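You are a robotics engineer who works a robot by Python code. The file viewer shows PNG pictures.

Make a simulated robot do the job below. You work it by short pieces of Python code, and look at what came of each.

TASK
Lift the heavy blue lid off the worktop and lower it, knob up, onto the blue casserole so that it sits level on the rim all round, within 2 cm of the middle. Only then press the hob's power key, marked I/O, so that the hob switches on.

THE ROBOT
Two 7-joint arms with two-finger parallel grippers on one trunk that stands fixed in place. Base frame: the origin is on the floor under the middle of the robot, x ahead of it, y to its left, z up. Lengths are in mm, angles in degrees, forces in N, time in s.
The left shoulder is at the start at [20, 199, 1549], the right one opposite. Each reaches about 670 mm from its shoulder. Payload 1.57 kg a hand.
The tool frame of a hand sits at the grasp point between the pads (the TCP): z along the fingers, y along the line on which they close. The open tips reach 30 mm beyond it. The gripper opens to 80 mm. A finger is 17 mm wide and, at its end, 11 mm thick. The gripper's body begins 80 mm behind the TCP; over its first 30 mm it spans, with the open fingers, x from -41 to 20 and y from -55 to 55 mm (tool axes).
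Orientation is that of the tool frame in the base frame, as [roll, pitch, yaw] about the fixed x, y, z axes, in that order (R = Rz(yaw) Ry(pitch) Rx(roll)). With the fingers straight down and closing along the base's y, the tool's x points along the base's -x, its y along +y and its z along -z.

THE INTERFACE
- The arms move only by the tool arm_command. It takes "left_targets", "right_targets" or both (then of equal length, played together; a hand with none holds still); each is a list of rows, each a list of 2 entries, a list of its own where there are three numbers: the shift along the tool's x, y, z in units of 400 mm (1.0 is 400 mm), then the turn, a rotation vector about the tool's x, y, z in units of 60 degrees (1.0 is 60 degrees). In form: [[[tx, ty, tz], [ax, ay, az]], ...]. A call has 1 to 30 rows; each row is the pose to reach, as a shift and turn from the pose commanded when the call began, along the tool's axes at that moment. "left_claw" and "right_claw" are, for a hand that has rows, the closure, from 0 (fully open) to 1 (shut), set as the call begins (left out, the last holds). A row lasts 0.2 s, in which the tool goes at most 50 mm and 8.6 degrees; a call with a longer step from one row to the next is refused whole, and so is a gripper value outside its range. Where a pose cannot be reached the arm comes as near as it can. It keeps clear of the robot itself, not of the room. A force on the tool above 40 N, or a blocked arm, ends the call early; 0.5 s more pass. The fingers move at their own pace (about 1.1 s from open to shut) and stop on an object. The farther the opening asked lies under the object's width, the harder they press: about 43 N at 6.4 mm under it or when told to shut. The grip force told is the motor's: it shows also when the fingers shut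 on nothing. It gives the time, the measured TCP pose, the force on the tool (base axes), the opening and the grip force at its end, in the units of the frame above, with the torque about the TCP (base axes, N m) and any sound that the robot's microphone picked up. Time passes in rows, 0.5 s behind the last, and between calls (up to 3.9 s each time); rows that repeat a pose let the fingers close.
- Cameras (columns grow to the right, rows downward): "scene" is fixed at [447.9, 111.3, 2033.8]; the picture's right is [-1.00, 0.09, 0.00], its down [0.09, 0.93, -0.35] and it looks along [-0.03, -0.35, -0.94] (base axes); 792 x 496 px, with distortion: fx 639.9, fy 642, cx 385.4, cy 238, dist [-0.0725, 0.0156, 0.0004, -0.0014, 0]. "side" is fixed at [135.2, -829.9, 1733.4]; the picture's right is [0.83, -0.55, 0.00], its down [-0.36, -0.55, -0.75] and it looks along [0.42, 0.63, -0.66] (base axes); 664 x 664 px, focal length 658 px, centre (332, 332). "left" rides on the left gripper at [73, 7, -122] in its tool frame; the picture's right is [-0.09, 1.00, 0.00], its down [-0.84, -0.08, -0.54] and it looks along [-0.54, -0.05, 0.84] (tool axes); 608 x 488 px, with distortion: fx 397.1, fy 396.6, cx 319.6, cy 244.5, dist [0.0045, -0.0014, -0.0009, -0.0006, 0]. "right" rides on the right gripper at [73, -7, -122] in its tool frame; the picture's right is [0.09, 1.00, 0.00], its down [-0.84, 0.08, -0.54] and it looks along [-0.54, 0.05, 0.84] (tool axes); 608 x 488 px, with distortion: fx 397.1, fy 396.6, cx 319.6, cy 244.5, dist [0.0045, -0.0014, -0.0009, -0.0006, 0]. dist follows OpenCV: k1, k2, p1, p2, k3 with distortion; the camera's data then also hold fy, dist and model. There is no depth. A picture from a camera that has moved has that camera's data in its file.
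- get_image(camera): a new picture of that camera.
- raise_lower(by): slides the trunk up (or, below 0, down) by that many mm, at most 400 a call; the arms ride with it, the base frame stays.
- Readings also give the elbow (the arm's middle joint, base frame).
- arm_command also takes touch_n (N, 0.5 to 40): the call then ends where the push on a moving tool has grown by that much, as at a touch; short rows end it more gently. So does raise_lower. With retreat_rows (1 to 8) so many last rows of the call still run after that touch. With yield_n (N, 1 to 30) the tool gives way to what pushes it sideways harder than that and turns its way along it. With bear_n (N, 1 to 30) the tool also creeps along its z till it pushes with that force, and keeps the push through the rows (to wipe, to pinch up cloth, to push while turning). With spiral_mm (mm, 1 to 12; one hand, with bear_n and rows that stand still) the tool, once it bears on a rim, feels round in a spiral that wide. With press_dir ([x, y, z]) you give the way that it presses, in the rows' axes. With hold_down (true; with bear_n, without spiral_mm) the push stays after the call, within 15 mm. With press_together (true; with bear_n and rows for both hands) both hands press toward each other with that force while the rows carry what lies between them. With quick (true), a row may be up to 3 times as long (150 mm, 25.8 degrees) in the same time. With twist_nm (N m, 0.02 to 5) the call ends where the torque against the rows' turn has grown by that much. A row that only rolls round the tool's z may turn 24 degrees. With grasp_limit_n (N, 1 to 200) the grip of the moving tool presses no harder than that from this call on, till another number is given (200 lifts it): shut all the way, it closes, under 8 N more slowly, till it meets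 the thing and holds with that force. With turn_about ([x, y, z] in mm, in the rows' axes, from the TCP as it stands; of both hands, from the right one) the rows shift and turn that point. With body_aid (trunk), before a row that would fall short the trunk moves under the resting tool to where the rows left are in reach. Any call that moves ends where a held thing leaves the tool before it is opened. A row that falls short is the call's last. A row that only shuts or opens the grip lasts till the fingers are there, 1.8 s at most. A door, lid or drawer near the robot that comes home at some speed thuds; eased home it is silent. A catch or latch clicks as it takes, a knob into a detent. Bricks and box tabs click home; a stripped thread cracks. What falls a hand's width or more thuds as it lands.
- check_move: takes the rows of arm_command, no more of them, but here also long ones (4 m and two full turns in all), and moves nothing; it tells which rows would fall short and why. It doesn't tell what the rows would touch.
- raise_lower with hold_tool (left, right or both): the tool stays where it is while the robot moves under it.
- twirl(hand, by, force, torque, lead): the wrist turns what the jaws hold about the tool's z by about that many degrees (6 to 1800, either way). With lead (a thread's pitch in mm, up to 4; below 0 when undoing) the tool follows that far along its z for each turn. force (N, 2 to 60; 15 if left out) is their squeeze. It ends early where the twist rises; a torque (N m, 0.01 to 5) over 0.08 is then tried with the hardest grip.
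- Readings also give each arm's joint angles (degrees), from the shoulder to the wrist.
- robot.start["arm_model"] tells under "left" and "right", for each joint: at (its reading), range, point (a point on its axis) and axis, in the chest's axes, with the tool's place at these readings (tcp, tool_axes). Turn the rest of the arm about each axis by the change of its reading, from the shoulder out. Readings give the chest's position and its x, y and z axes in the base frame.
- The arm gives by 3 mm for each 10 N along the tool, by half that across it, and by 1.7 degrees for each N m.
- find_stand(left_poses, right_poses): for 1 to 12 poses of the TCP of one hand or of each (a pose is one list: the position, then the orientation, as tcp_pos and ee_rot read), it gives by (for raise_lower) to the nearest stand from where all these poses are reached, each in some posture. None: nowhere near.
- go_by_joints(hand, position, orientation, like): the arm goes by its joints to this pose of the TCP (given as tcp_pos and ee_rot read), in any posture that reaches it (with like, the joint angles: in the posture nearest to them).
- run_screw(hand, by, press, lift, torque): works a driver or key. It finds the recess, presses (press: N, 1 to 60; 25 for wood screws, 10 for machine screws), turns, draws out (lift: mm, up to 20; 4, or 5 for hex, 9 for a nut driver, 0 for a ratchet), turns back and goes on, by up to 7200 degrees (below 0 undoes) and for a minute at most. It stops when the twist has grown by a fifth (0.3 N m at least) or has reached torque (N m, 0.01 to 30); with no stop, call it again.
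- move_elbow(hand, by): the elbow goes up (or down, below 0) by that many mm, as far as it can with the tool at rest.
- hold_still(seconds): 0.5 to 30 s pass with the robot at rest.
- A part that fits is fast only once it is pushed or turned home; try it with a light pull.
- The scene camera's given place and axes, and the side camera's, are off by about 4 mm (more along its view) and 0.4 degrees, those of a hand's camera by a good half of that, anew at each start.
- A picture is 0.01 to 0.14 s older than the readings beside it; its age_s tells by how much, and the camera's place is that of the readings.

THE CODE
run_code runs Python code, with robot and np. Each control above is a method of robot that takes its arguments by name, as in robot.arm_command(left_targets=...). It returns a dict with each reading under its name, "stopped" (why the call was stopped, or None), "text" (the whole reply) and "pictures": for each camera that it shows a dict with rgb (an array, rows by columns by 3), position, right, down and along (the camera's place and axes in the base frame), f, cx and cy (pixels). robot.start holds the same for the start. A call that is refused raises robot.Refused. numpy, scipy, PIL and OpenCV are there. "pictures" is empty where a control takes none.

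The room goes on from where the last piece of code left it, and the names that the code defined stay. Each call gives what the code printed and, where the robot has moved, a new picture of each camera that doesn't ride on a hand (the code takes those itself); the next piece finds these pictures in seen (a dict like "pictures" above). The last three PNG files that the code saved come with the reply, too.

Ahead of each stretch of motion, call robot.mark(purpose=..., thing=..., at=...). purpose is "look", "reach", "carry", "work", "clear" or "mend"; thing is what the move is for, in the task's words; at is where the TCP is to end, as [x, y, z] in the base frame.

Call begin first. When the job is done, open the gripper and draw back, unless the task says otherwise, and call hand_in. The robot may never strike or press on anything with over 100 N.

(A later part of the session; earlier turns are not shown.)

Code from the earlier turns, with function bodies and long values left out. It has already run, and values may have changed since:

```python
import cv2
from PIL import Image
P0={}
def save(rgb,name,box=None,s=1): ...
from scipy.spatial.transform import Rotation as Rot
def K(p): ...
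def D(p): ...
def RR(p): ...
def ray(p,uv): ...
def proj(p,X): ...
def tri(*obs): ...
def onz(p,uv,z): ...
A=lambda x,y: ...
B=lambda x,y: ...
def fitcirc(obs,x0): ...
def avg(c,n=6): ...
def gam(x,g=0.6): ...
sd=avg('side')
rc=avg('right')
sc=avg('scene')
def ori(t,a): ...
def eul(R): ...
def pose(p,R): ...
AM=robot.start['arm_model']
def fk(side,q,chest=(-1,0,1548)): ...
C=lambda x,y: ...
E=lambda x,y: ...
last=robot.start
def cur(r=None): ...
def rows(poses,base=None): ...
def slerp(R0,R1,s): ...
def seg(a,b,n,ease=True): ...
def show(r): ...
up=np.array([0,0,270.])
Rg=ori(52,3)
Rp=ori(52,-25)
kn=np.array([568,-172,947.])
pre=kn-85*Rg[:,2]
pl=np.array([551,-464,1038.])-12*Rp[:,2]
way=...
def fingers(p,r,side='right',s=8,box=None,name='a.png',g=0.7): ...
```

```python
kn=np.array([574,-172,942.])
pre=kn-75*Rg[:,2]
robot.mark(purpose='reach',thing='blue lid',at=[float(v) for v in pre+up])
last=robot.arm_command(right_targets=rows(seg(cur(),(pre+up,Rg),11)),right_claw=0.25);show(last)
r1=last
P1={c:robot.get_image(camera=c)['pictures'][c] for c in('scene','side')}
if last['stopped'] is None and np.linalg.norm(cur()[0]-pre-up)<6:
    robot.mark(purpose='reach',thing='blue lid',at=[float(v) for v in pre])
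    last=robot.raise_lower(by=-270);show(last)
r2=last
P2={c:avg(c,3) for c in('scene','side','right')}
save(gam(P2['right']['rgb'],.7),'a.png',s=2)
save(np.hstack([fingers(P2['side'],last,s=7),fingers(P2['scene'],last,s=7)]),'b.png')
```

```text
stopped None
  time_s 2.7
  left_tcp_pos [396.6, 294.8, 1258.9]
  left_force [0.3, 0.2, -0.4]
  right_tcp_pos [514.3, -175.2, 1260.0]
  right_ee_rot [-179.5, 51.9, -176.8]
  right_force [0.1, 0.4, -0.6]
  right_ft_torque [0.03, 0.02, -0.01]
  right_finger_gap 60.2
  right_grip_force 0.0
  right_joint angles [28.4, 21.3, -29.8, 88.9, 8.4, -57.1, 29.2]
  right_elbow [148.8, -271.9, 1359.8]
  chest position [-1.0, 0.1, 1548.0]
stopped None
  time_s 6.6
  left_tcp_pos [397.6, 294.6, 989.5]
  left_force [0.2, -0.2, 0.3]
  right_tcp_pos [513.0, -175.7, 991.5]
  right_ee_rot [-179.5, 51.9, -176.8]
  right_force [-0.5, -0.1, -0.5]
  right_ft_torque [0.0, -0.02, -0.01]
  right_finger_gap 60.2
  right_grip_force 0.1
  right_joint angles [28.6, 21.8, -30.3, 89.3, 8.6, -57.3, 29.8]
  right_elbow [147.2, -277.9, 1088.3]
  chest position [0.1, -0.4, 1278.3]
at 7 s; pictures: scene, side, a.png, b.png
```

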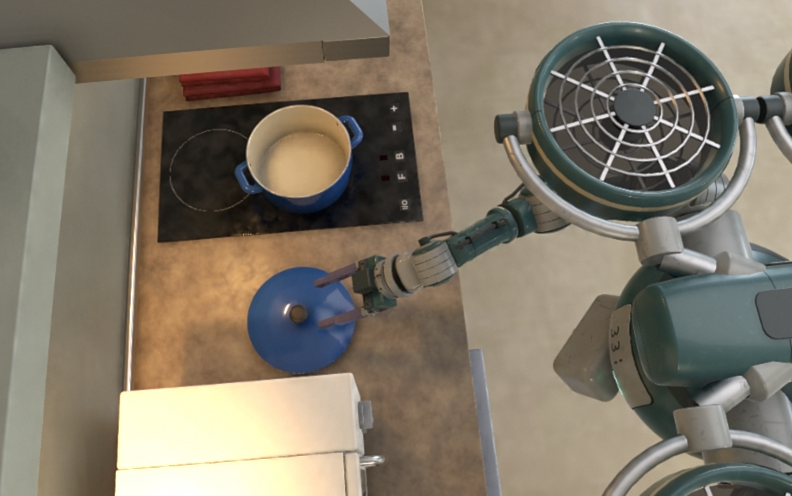

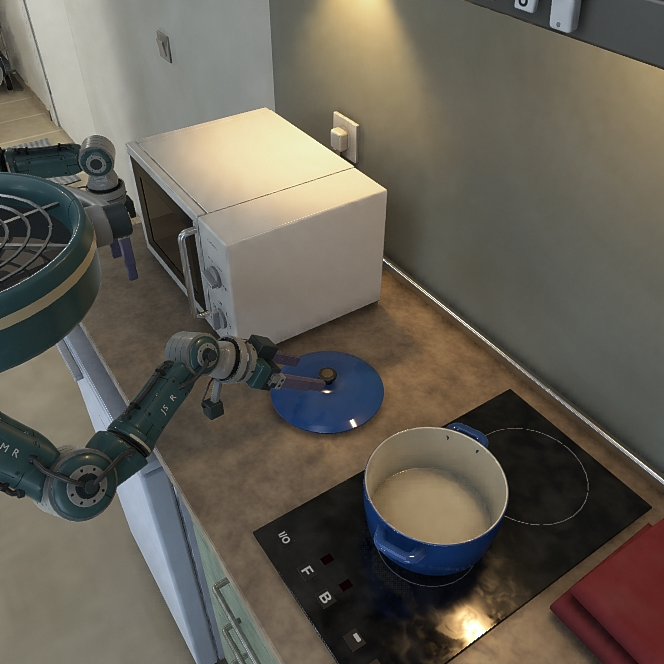

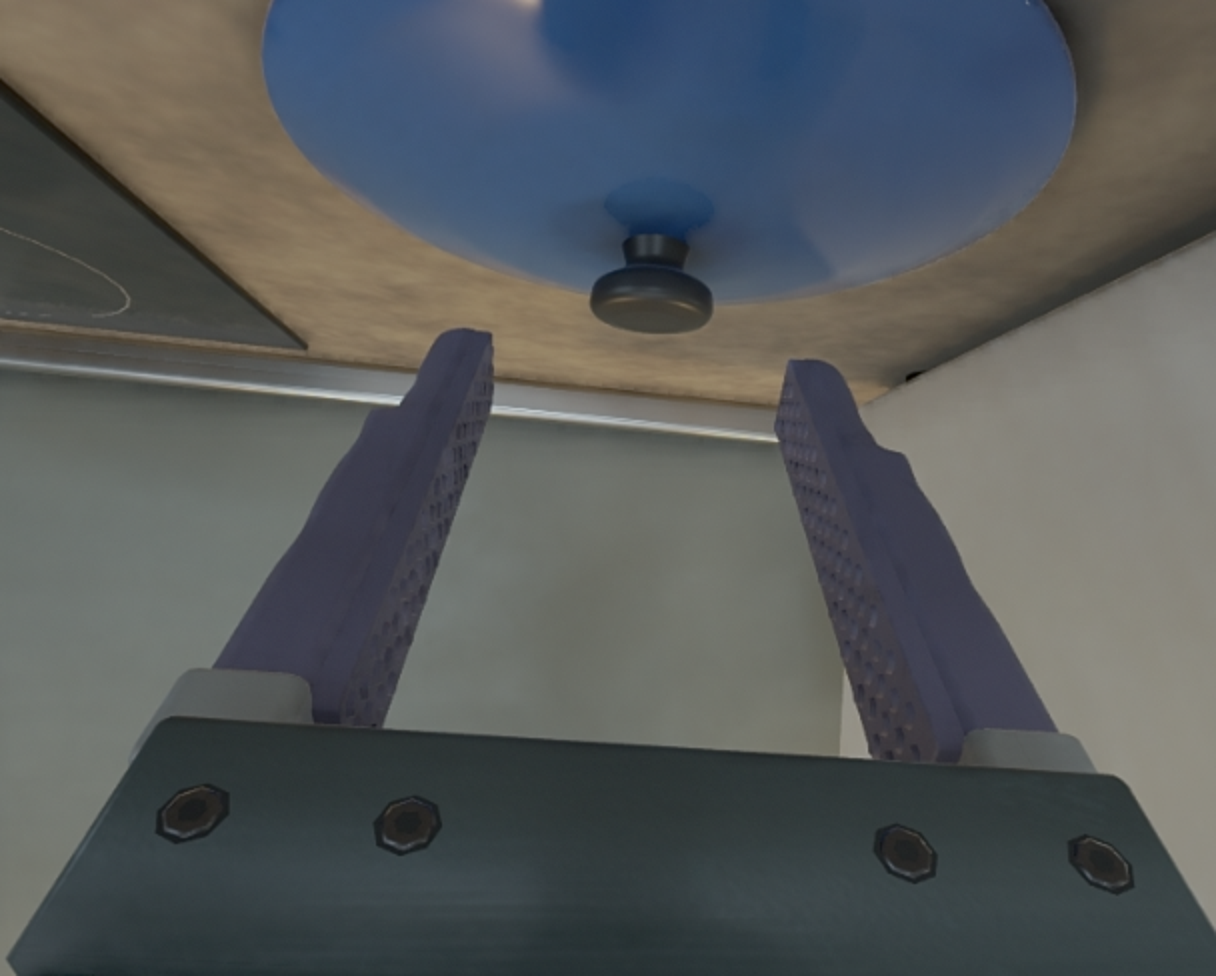

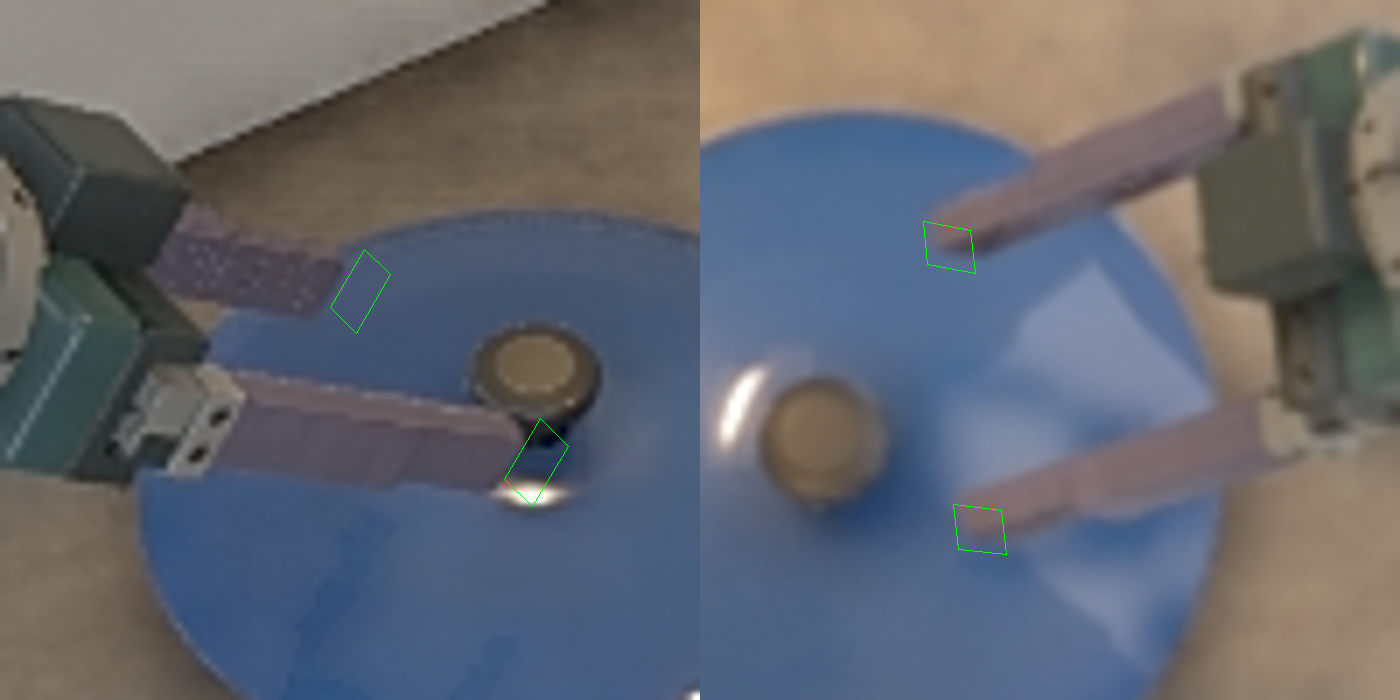

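```python
OFF={'side':(-6,-1.5),'scene':(0,-2),'right':(-3,-0.5)}
def cor(p,c):
    p=dict(p);p['cx']=p['cx']+OFF[c][0];p['cy']=p['cy']+OFF[c][1];return p
SC,SD,RC0,RC2=cor(sc,'scene'),cor(sd,'side'),cor(rc,'right'),cor(P2['right'],'right')
H=lambda x,y:(x/2-.5,y/2-.5)
print('head',tri((SC,A(354,936)),(SD,E(472,322)),(RC0,C(556,585)),(RC2,H(651.5,300))))
print('head sc+hand',tri((SC,A(354,936)),(RC2,H(651.5,300))))
print('head hand+hand',tri((RC0,C(556,585)),(RC2,H(651.5,300))))
print('head fixed',tri((SC,A(354,936)),(SD,E(472,322))))
kh=tri((SC,A(354,936)),(SD,E(472,322)),(RC0,C(556,585)),(RC2,H(651.5,300)))[0]
def onx(p,uv,x):
    o,d=ray(p,uv);return (o+d*(x-o[0])/d[0]).round(1)
for nm,q in [('headL',(590,298)),('headR',(713,304)),('top',(650,316)),('stembaseL',(622,245)),('stembaseR',(690,248))]:
    print(nm,onx(RC2,H(*q),kh[0]))
potobs=[(SC,[A(*q) for q in [(360,99),(145,290),(567,280),(340,470),(200,170),(510,150),(500,410),(210,425)]]),(SD,[B(*q) for q in [(750,428),(498,630),(1076,690),(820,901),(580,480),(990,515),(600,826),(1000,850)]])]
lidobs=[(SC,[A(*q) for q in [(375,746),(149,975),(583,945),(360,1175),(210,820),(520,803),(520,1107),(210,1115)]]),(SD,[B(*q) for q in [(350,123),(124,288),(577,288),(350,455),(190,171),(510,172),(190,405),(510,406)]])]
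print('pot',fitcirc(potobs,[560,-400,1000,100]));print('lid',fitcirc(lidobs,[560,-130,900,100]))
print('IO',tri((SC,A(779,498)),(SD,B(177,870))))
print('B',tri((SC,A(759,304)),(SD,B(342,1110)),(RC0,(730-608,187))))
print('hob corner',tri((SC,A(852,563)),(SD,B(52,851)),(RC0,(852-608,169))))
save(fingers(RC2,last,s=5,box=(200,80,440,240)),'a.png')
```

```text
head (array([ 576.2, -168.8,  940.6]), [array([-0.3,  0.2]), array([-0.7,  0.3]), array([-0.5,  0.5]), array([ 0.3, -0. ])])
head sc+hand (array([ 575.6, -169. ,  940.8]), [array([-0., -0.]), array([ 0., -0.])])
head hand+hand (array([ 574.2, -168.8,  941.4]), [array([-0.3, -0.1]), array([0.6, 0.2])])
head fixed (array([ 576.3, -169.2,  941.3]), [array([-0.5, -0.2]), array([-0.5,  0.1])])
headL [ 576.2 -185.1  941.9]
headR [ 576.2 -152.5  939.8]
top [ 576.2 -169.   944.9]
stembaseL [ 576.2 -177.9  926.6]
stembaseR [ 576.2 -159.7  925.3]
pot (array([ 556.4, -463.3,  993.4,   96.4]), array([-1.3, -0.7,  1.7, -0.1, -2.5,  0.6,  0. , -0.5,  0.1, -0.6,  1.4,
       -0.8, -0.5,  2.3, -0.6,  1.5]))
lid (array([ 575.7, -169.2,  906.6,   98.2]), array([-0.3, -1.5,  0.6,  0.4, -1.9,  0.3,  1.4, -1. ,  1. , -1.7,  1.4,
        0.7, -0.4,  1.2, -1.2,  0.9]))
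IO (array([ 367. , -374.1,  905.1]), [array([-0.1, -0. ]), array([-0.1,  0. ])])
B (array([ 366.6, -479. ,  904.8]), [array([-0.3, -0. ]), array([-0.4, -0. ]), array([-0.2, -0.2])])
hob corner (array([ 334.9, -339.9,  898.8]), [array([ 0.1, -0. ]), array([-0.4,  0.5]), array([0.2, 0.9])])
at 7 s; pictures: a.png
```

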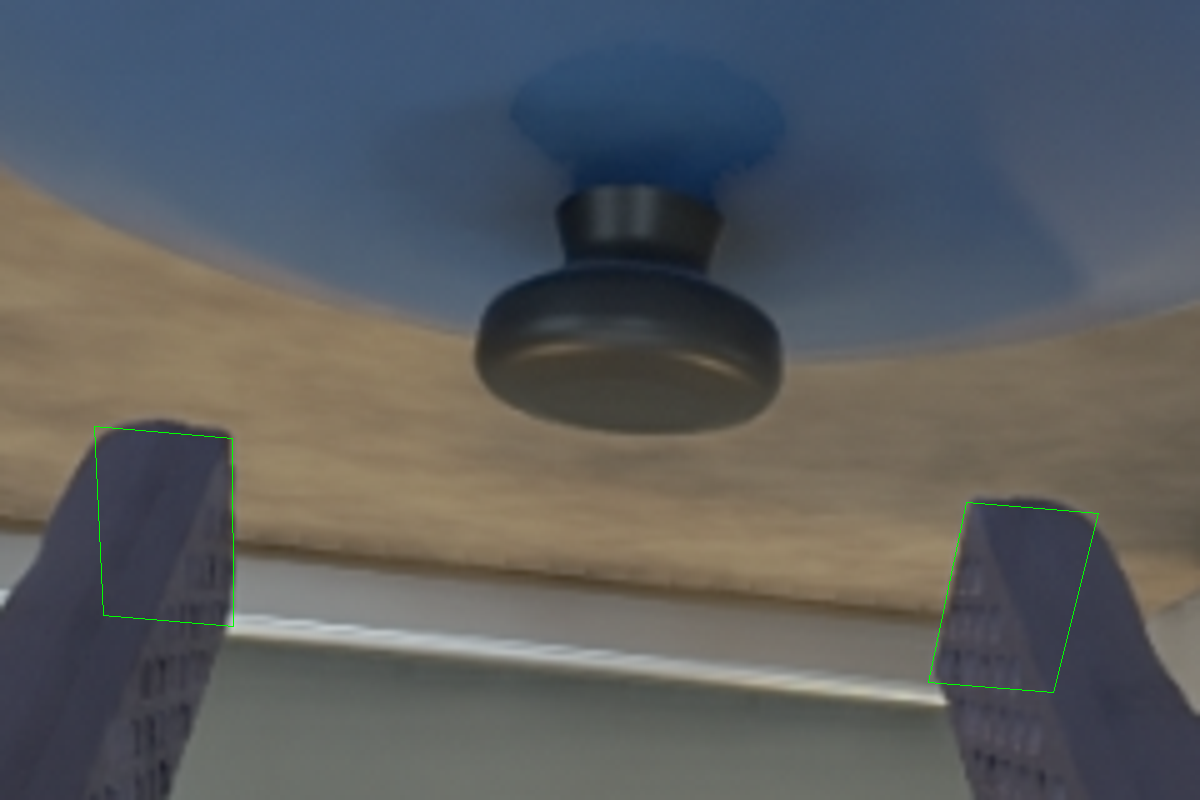

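```python
kn=np.array([576,-169,941.])
G=kn-17.5*Rg[:,2]
robot.mark(purpose='reach',thing='blue lid',at=[float(v) for v in G])
last=robot.arm_command(right_targets=rows(seg(cur(),(G,Rg),6)));print(G);show(last)
P3={c:avg(c,2) for c in('scene','side','right')}
R3=cor(P3['right'],'right')
print(proj(R3,kn))
save(fingers(R3,last,s=5,box=(200,110,440,270)),'a.png')
save(np.hstack([fingers(cor(P3['side'],'side'),last,s=7),fingers(cor(P3['scene'],'scene'),last,s=7)]),'b.png')
```

```text
[ 562.22871079 -169.72172269  951.77407582]
stopped None
  time_s 8.2
  left_tcp_pos [397.5, 294.6, 989.0]
  left_force [0.5, 0.0, -0.2]
  right_tcp_pos [562.9, -169.6, 951.0]
  right_ee_rot [179.7, 51.9, -177.3]
  right_force [0.3, -0.5, -0.2]
  right_ft_torque [0.0, -0.01, 0.02]
  right_finger_gap 60.2
  right_grip_force 0.1
  right_joint angles [38.9, 13.0, -32.4, 58.8, 9.0, -39.9, 25.9]
  right_elbow [187.9, -241.0, 1108.7]
  chest position [0.1, -0.4, 1278.2]
[[320.11080485 207.12386107]]
at 8 s; pictures: scene, side, a.png, b.png
```

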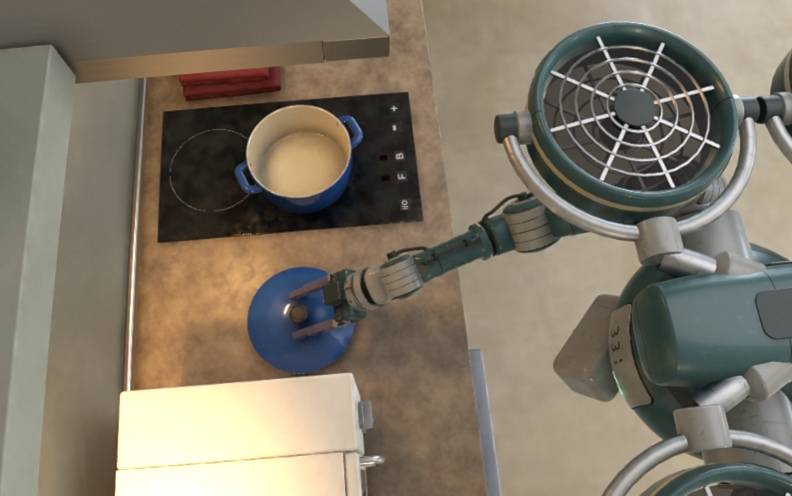

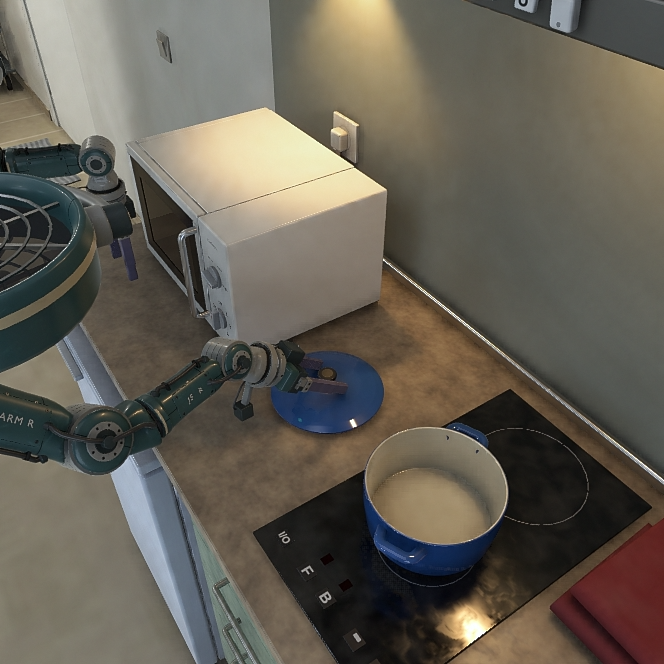

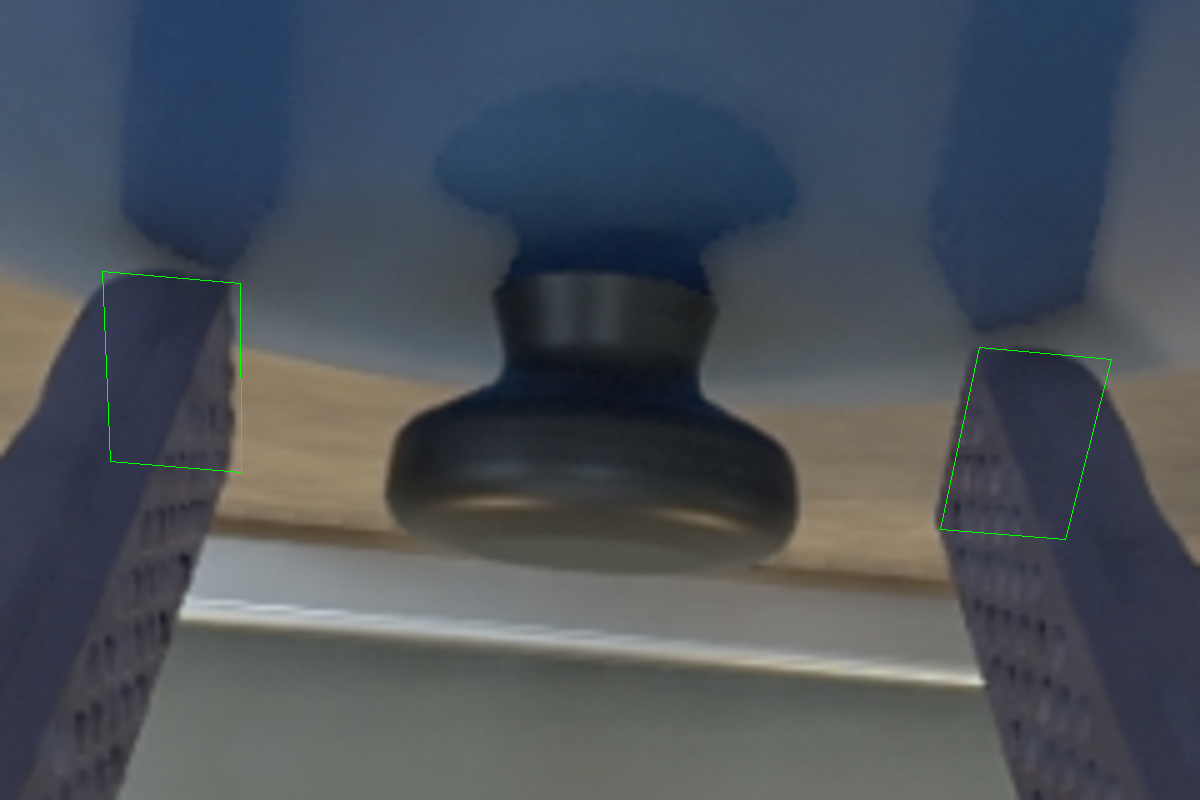

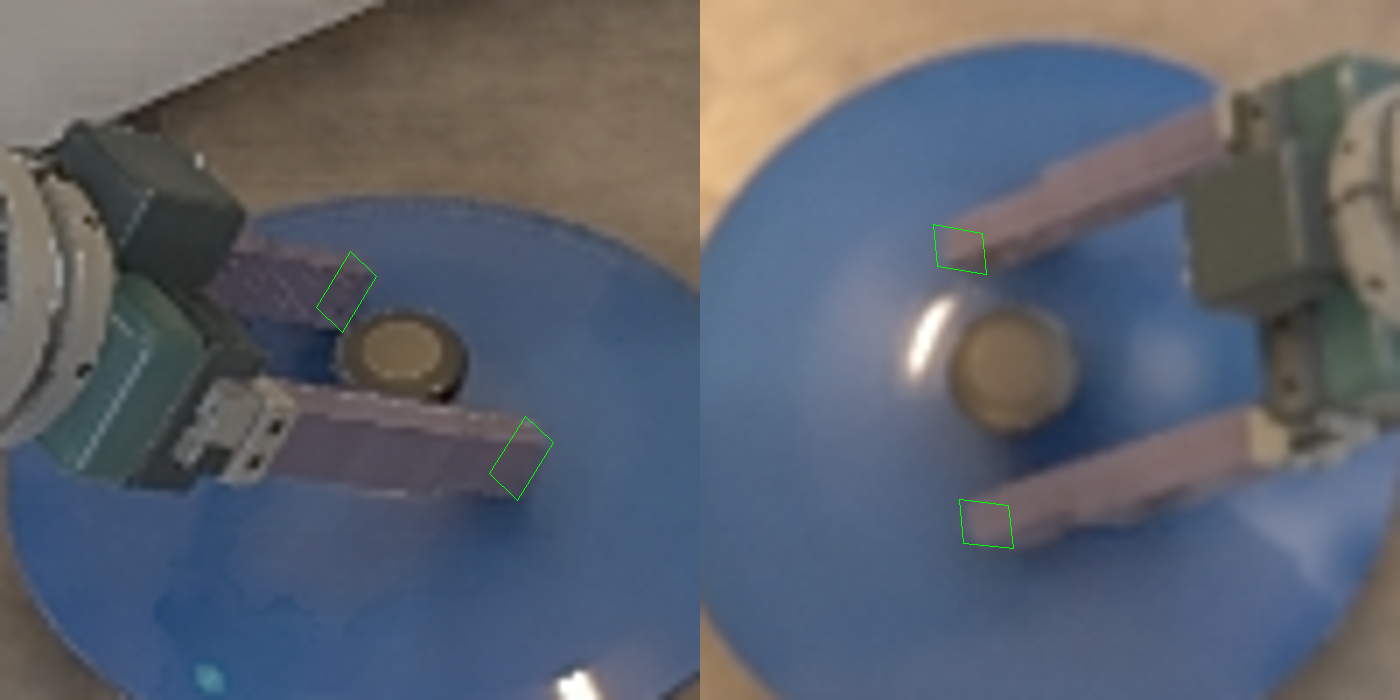

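```python
robot.mark(purpose='reach',thing='blue lid',at=[float(v) for v in G])
last=robot.arm_command(right_targets=[[[0,0,0],[0,0,0]]],right_claw=1.0);show(last)
rG=last
P4=avg('right',2)
if last['stopped'] is None and 27<last['right_finger_gap']<35 and last['right_grip_force']>30:
    L=G+[0,-3,40]
    robot.mark(purpose='carry',thing='blue lid',at=[float(v) for v in L])
    last=robot.arm_command(right_targets=rows(seg(cur(),(L,Rg),5)));show(last)
P5=avg('right',2)
save(gam(np.hstack([P4['rgb'],P5['rgb']]),.7),'a.png',s=1.5)
```

```text
stopped None
  time_s 9.1
  left_tcp_pos [397.9, 294.7, 989.2]
  left_force [-0.1, -0.6, 0.7]
  right_tcp_pos [563.5, -170.1, 953.3]
  right_ee_rot [179.7, 52.2, -177.0]
  right_force [2.1, 1.2, 1.4]
  right_mean force [0.38, 0.26, 1.46]
  right_ft_torque [-0.01, -0.01, 0.06]
  right_finger_gap 32.1
  right_grip_force 43.2
  right_joint angles [38.9, 13.3, -32.5, 59.2, 9.5, -39.7, 25.5]
  right_elbow [187.3, -239.1, 1108.8]
  chest position [0.4, -0.3, 1278.2]
stopped None
  time_s 11.0
  left_tcp_pos [396.5, 295.3, 989.7]
  left_force [-0.5, -0.2, 0.3]
  right_tcp_pos [561.9, -171.5, 989.4]
  right_ee_rot [180.0, 51.8, -177.0]
  right_force [-0.1, 0.9, -6.7]
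  right_ft_torque [0.02, 0.06, -0.03]
  right_finger_gap 32.0
  right_grip_force 43.3
  right_joint angles [39.5, 15.8, -31.4, 68.7, 11.6, -49.0, 24.9]
  right_elbow [182.6, -248.3, 1112.5]
  chest position [-0.3, -0.3, 1278.2]
at 11 s; pictures: scene, side, a.png
```

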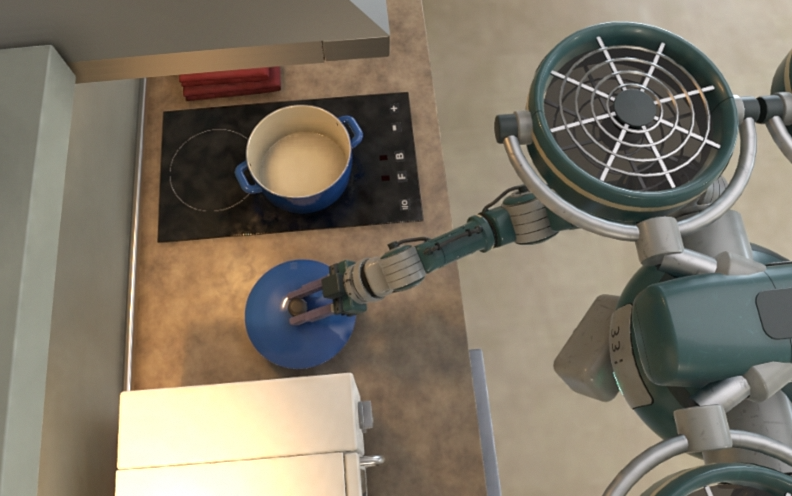

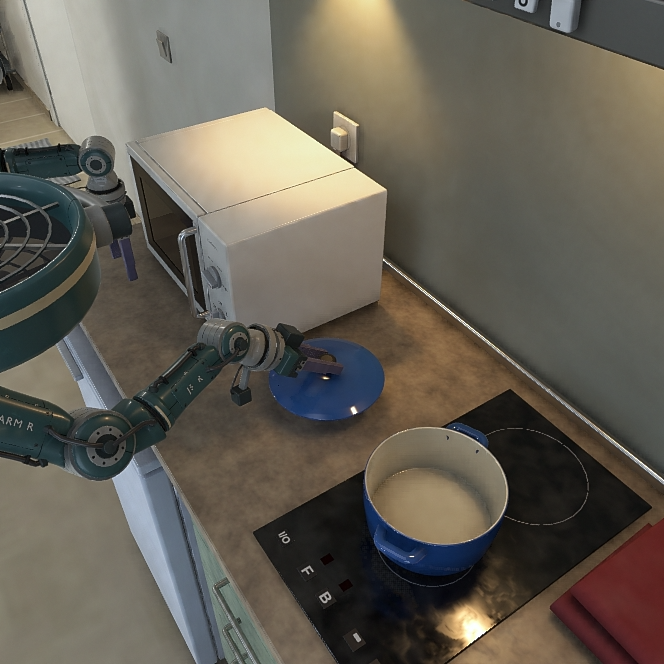

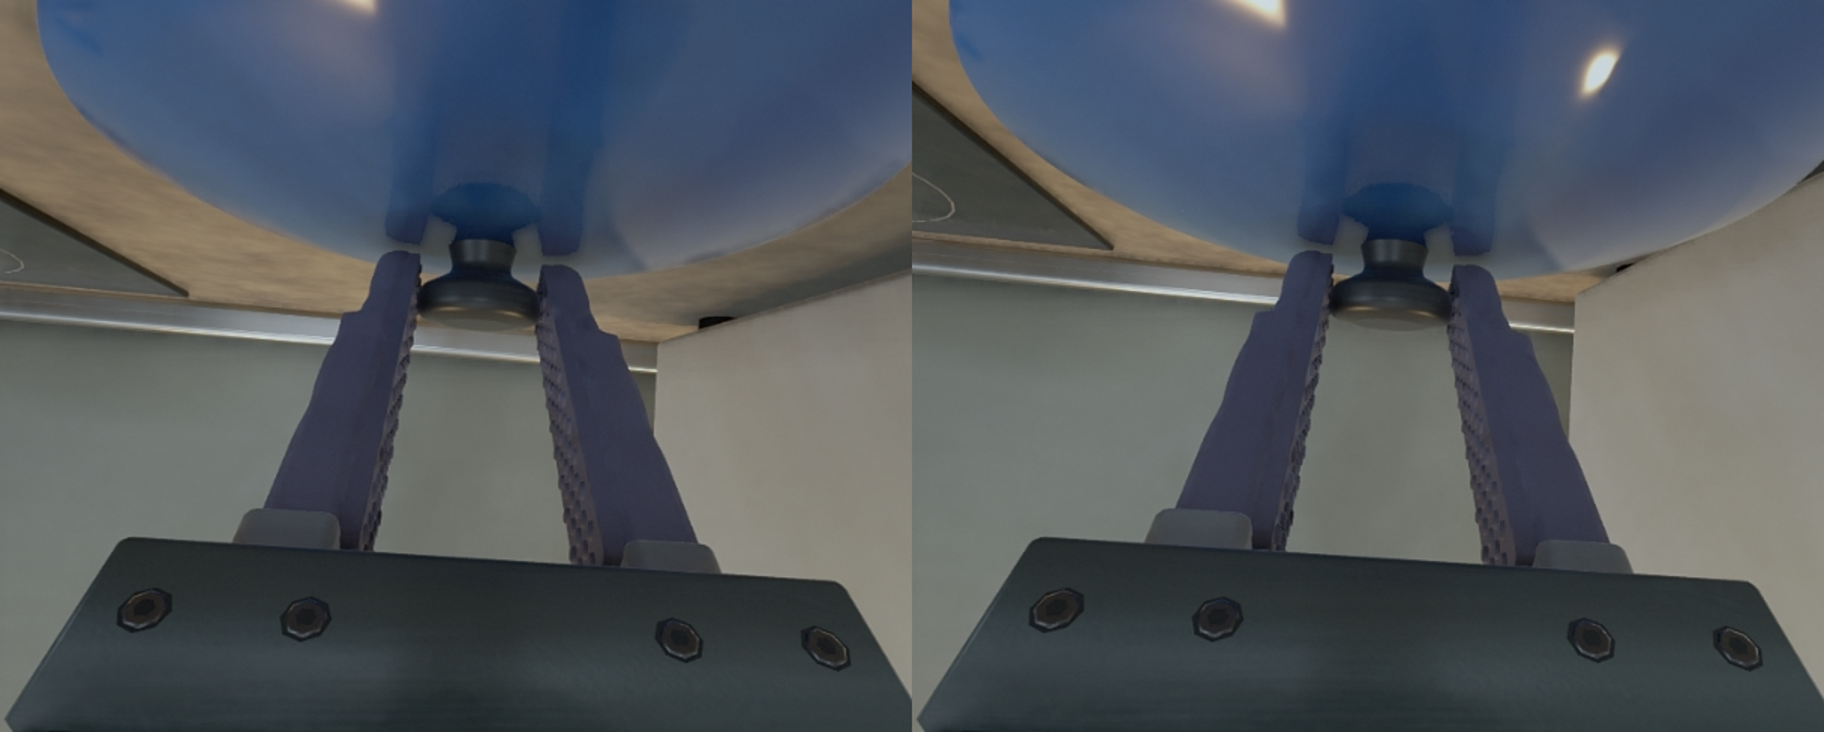

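```python
pG,RG=cur(rG);kt=RG.T@(kn-pG);print('knob in tool',kt)
pot=np.array([556.6,-463.2,993.4])
seatk=np.array([pot[0],pot[1],941+(pot[2]+1.5-906.6)])
Tseat=seatk-Rp@kt;Tab=Tseat+[0,0,24];print(Tseat)
def bez(P,R0,R1,n):
    out=[];P=[np.array(p,float) for p in P]
    for i in range(1,n+1):
        s=i/n;s=s*s*(3-2*s)
        out.append(((1-s)**3*P[0]+3*s*(1-s)**2*P[1]+3*s*s*(1-s)*P[2]+s**3*P[3],slerp(R0,R1,s)))
    return out
p0,R0=cur()
path=bez([p0,p0+[0,-10,135],Tab+[2,50,45],Tab],R0,Rp,17)
for p,R in path:
    k=p+R@kt;print(np.hypot(*(k-pot)[:2]).round(),(k[2]-45-pot[2]).round(),end=' | ')
ck=robot.check_move(right_targets=rows(path))['text'];print(ck)
if 'every row' in ck:
    robot.mark(purpose='carry',thing='blue lid',at=[float(v) for v in Tab])
    last=robot.arm_command(right_targets=rows(path));show(last)
P6={c:avg(c,3) for c in('scene','side','right')}
save(P6['scene']['rgb'],'a.png',(210,80,390,230),6)
save(gam(P6['side']['rgb'],.7),'b.png',(340,390,540,590),5)
save(gam(P6['right']['rgb'],.7),'c.png',s=1.5)
```

```text
knob in tool [ 2.03278329  0.35293169 17.44973442]
[ 545.12283833 -458.23752866 1041.64498433]
293.0 -57.0 | 291.0 -47.0 | 286.0 -31.0 | 277.0 -13.0 | 261.0 5.0 | 239.0 21.0 | 211.0 33.0 | 179.0 42.0 | 144.0 46.0 | 110.0 46.0 | 79.0 43.0 | 52.0 38.0 | 31.0 32.0 | 16.0 25.0 | 7.0 20.0 | 2.0 16.0 | 0.0 15.0 | every row is in reach
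stopped None
  time_s 14.7
  left_tcp_pos [396.6, 295.6, 989.7]
  left_force [0.1, -0.1, 0.0]
  right_tcp_pos [544.2, -457.3, 1066.1]
  right_ee_rot [179.7, 52.0, 154.7]
  right_force [0.5, 0.1, -5.7]
  right_ft_torque [0.05, 0.07, 0.04]
  right_finger_gap 32.0
  right_grip_force 43.0
  right_joint angles [46.8, 36.4, -12.4, 58.4, 20.0, -54.0, 18.5]
  right_elbow [181.5, -337.3, 1161.8]
  chest position [-0.3, -0.1, 1278.2]
at 15 s; pictures: scene, side, a.png, b.png, c.png
```

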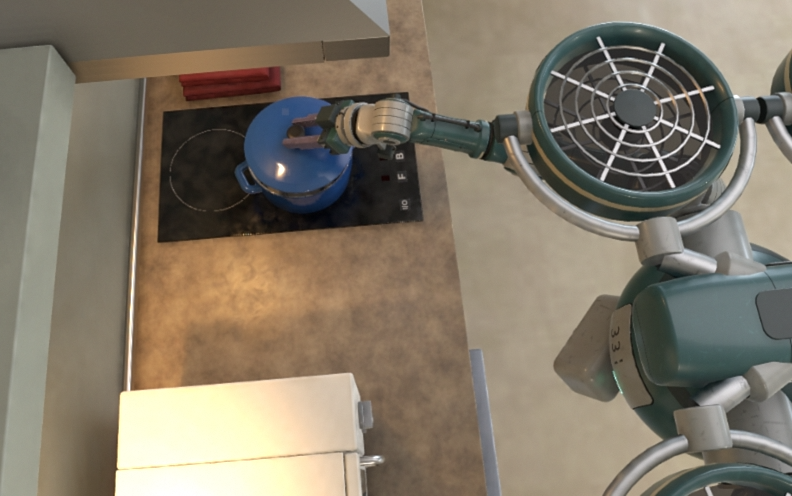

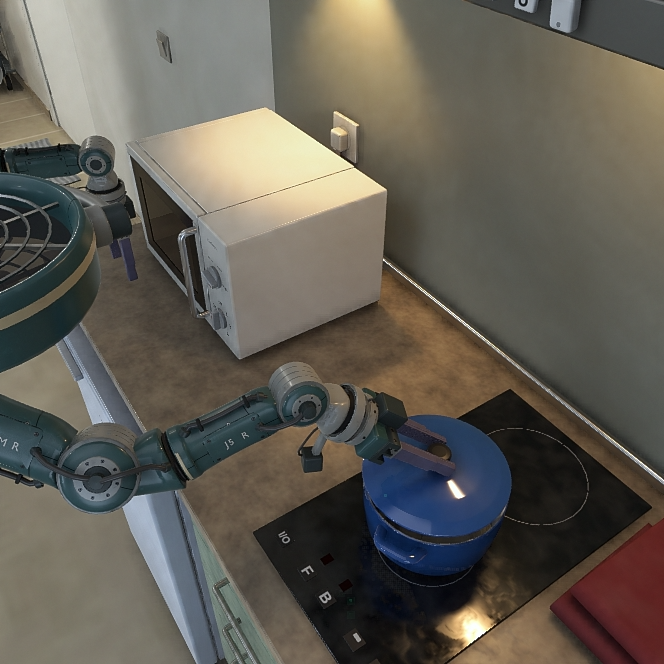

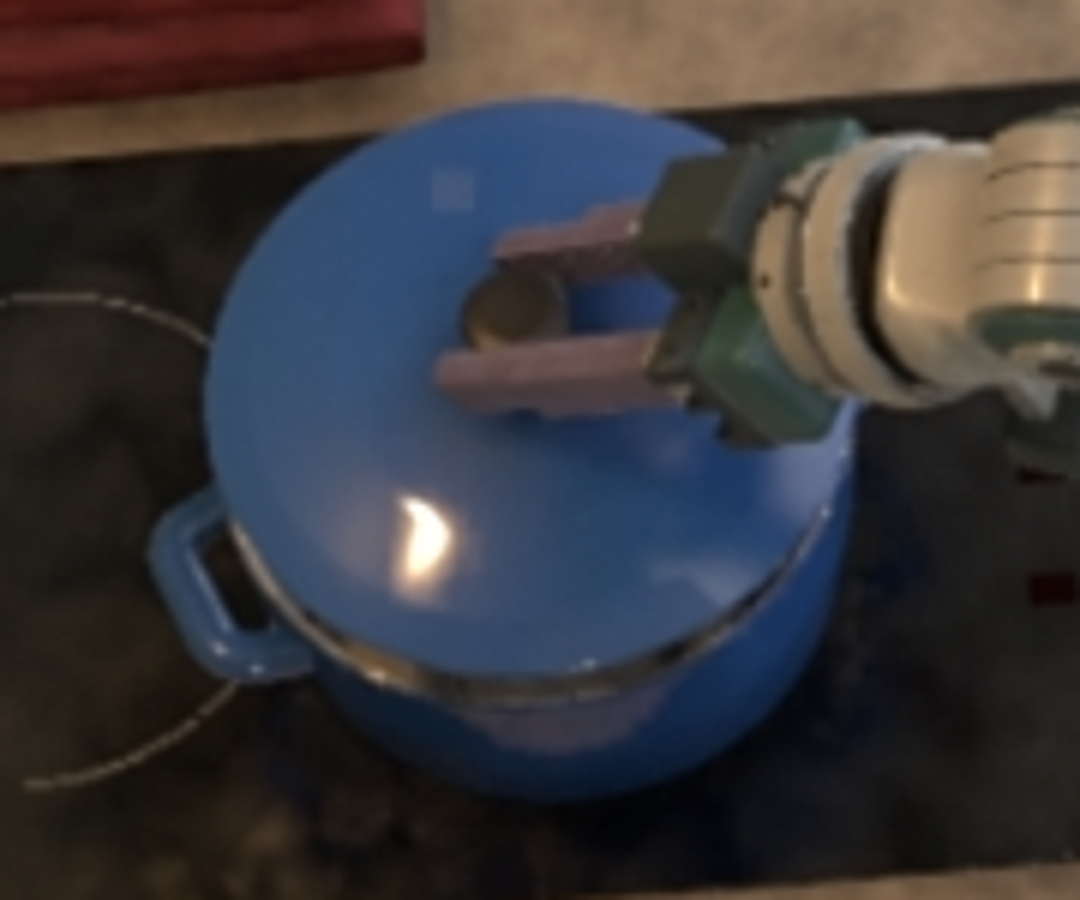

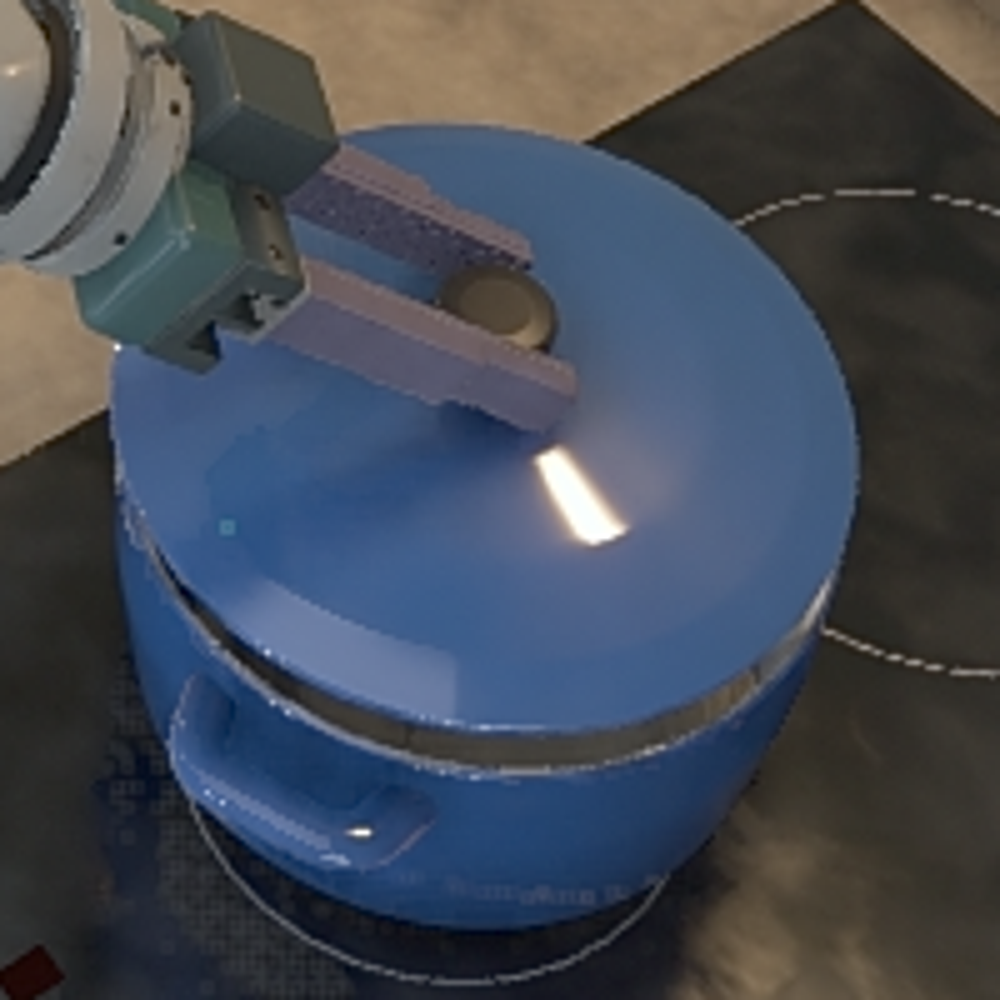

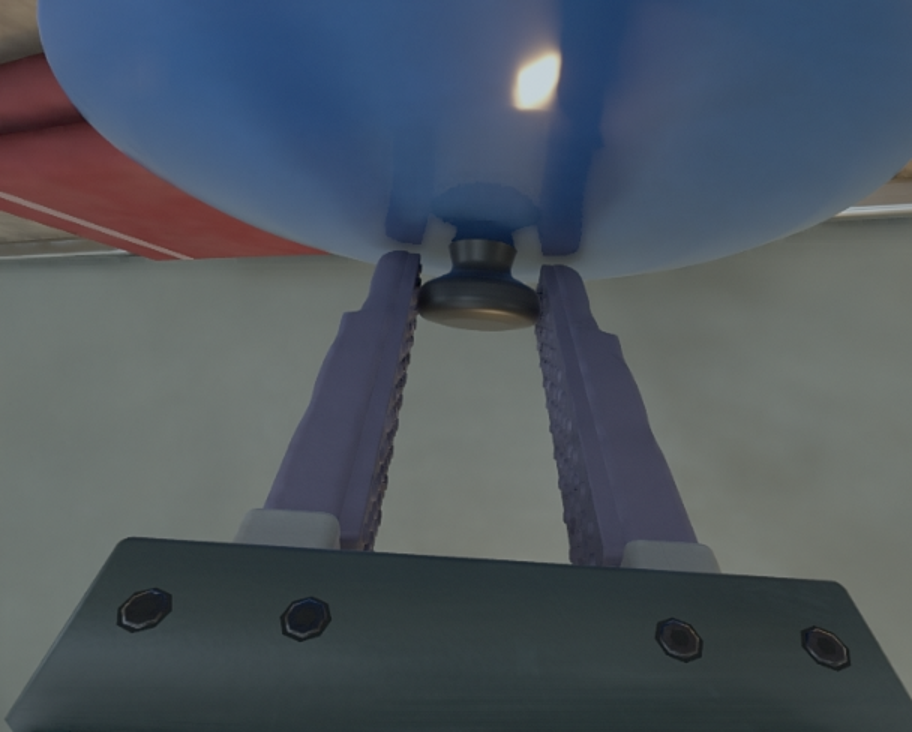

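```python
from scipy.ndimage import map_coordinates, gaussian_filter
A2=lambda x,y:(210+x/6-.5,80+y/6-.5)
B2=lambda x,y:(340+x/5-.5,390+y/5-.5)
lo=[(SC,[A2(*q) for q in [(540,97),(204,390),(300,195),(690,126),(520,677),(300,607),(720,618),(858,410)]]),(SD,[B2(*q) for q in [(450,123),(110,400),(859,470),(740,226),(590,146),(520,736),(760,664),(270,668),(175,580)]])]
lf=fitcirc(lo,[556,-463,1020,98]);print(lf)
def circ(p,c,box,s,im,col):
    a=np.linspace(0,2*np.pi,90);X=np.c_[c[0]+c[3]*np.cos(a),c[1]+c[3]*np.sin(a),a*0+c[2]]
    for uv in ((proj(p,X)+.5-box[:2])*s).round().astype(int): cv2.circle(im,tuple(map(int,uv)),1,col,-1)
def crop(rgb,box,s,g=.7): return np.array(Image.fromarray(gam(rgb,g).astype(np.uint8)).crop(box).resize(((box[2]-box[0])*s,(box[3]-box[1])*s),Image.BICUBIC))
pc=[556.4,-463.3,993.4,96.4]
for nm,p,c,box in(('a.png',SC,'scene',(220,80,380,230)),('b.png',SD,'side',(355,405,520,585))):
    i1=crop(p['rgb'],box,5);circ(p,pc,box,5,i1,(255,0,0))
    i2=crop(P6[c]['rgb'],box,5);circ(p,pc,box,5,i2,(255,0,0));circ(p,lf[0],box,5,i2,(0,255,0))
    save(np.hstack([i1,i2]),nm)
print(cur()[0]+cur()[1]@kt)
```

```text
(array([ 553.5, -462.4, 1018.7,   99.1]), array([-0.7, -1.4, -1.8, -0.4, -0.9, -0.4,  0.3,  0.4, -0. , -1.8,  0.5,
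        2.4,  1.2, -0. ,  0.5,  1.7,  0.4]))
[ 555.68857808 -462.23919626 1053.75630064]
at 15 s; pictures: a.png, b.png
```

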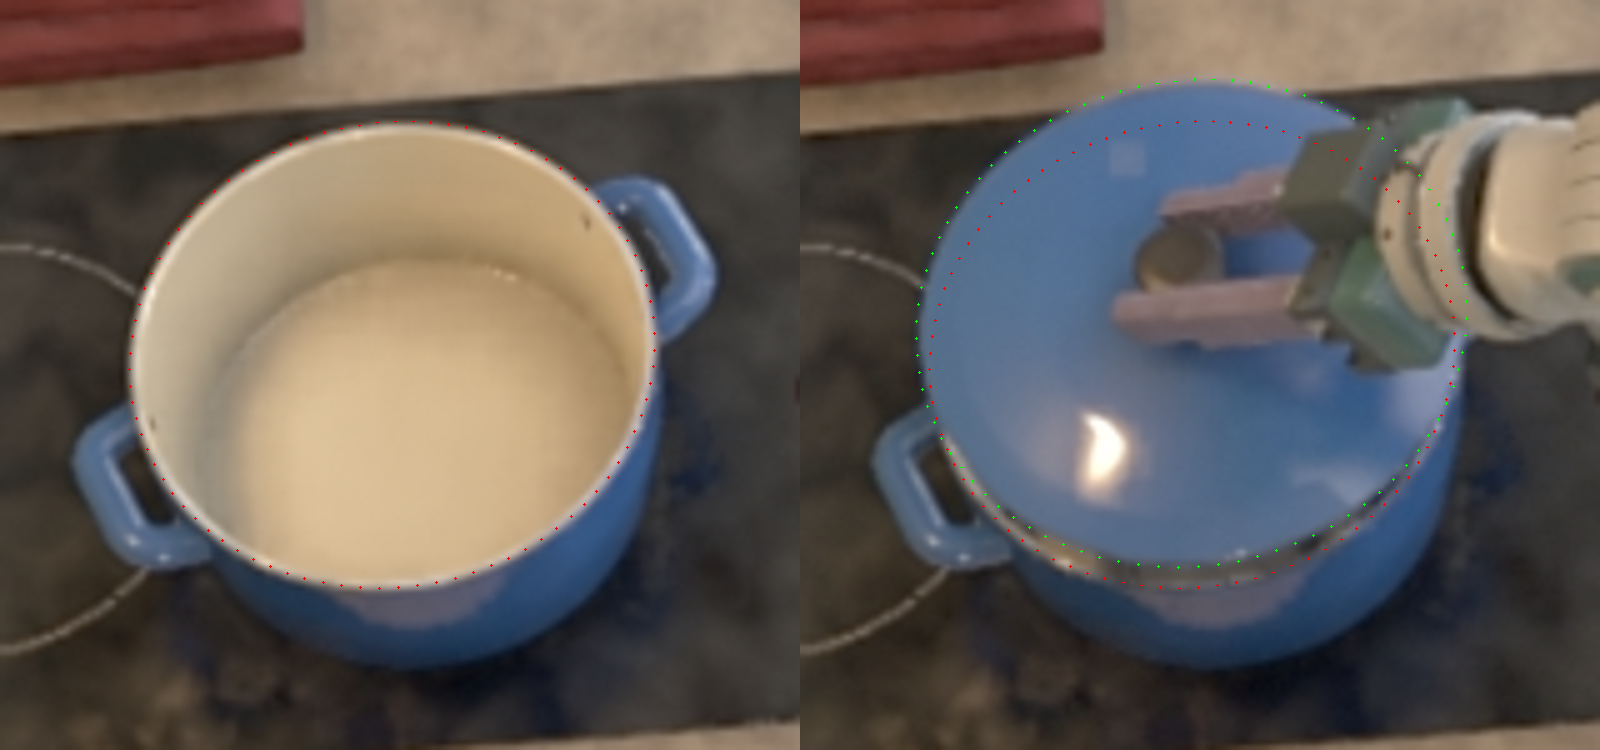

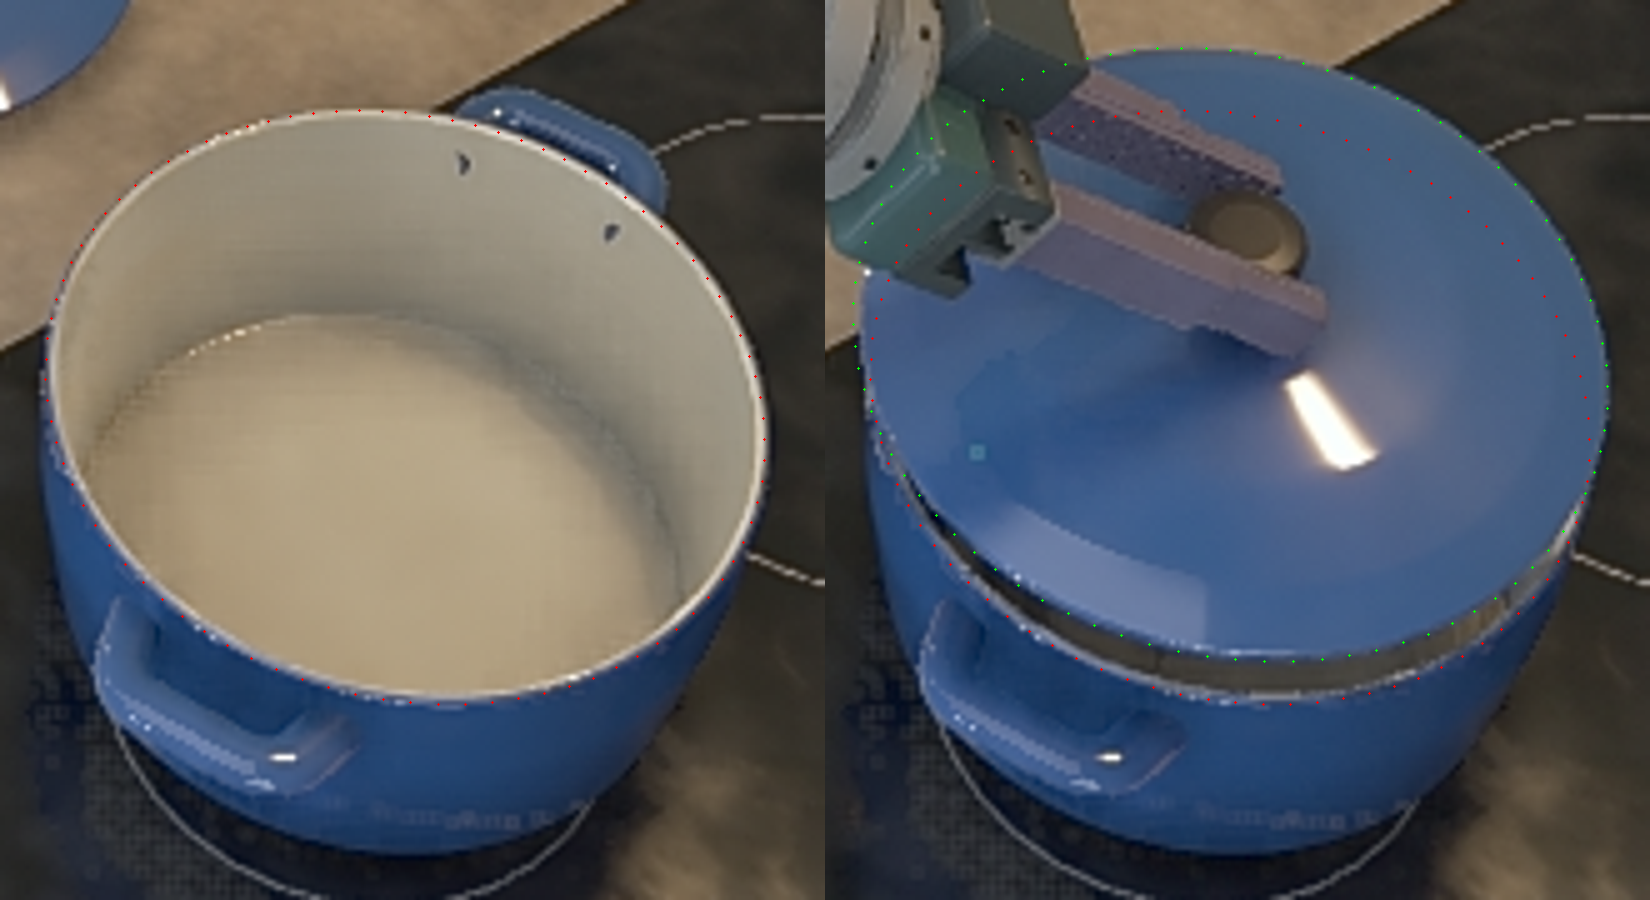

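```python
p0,R0=cur();dxy=np.array([2.5,-0.9,0])
zs=[-4,-9,-13,-17,-20,-22,-23.5,-25,-26.5,-28,-29.5,-31]
path=[(p0+dxy*min(1,(i+1)/2)+[0,0,z],R0) for i,z in enumerate(zs)]
robot.mark(purpose='carry',thing='blue lid',at=[float(v) for v in p0+dxy+[0,0,-25]])
last=robot.arm_command(right_targets=rows(path),touch_n=7);print(last['text'])
P7={c:avg(c,3) for c in('scene','side','right')}
save(gam(P7['scene']['rgb'],.7),'a.png',(210,80,390,230),6)
save(gam(P7['side']['rgb'],.7),'b.png',(340,390,540,590),5)
save(gam(P7['right']['rgb'],.7),'c.png',s=1.5)
```

```text
time_s: 17.6
left_tcp_pos: [397.0, 295.3, 989.7]
left_ee_rot: [179.9, 0.0, 179.9]
left_force: [0.5, -0.3, 0.3]
left_ft_torque: [-0.03, -0.01, 0.0]
left_finger_gap: 79.8
left_grip_force: 0.0
left_joint angles: [60.2, 46.6, -59.3, 75.0, 68.6, -92.3, 22.5]
left_elbow: [184.6, 357.0, 1198.9]
right_tcp_pos: [546.4, -458.2, 1041.1]
right_ee_rot: [179.7, 52.2, 154.8]
right_force: [0.2, 0.0, -2.0]
right_ft_torque: [0.0, -0.04, 0.05]
right_finger_gap: 32.0
right_grip_force: 43.3
right_joint angles: [46.3, 34.7, -12.8, 53.0, 19.2, -48.2, 18.0]
right_elbow: [183.5, -329.0, 1157.6]
right joints allow a turn about the tool's z of: [260.0, -250.0]
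trunk travel left (down, up): [-653.0, 587.0]
chest position: [0.0, -0.3, 1278.2]
chest axes: [[1.0, 0.0, -0.0002], [0.0, 1.0, 0.0002], [0.0002, -0.0002, 1.0]]
stopped in row 12 (right hand): the force on the tool changed by as much as was asked; the commanded pose now lies on the row's line, as far along as the tool got
at 18 s; pictures: scene, side, a.png, b.png, c.png
```

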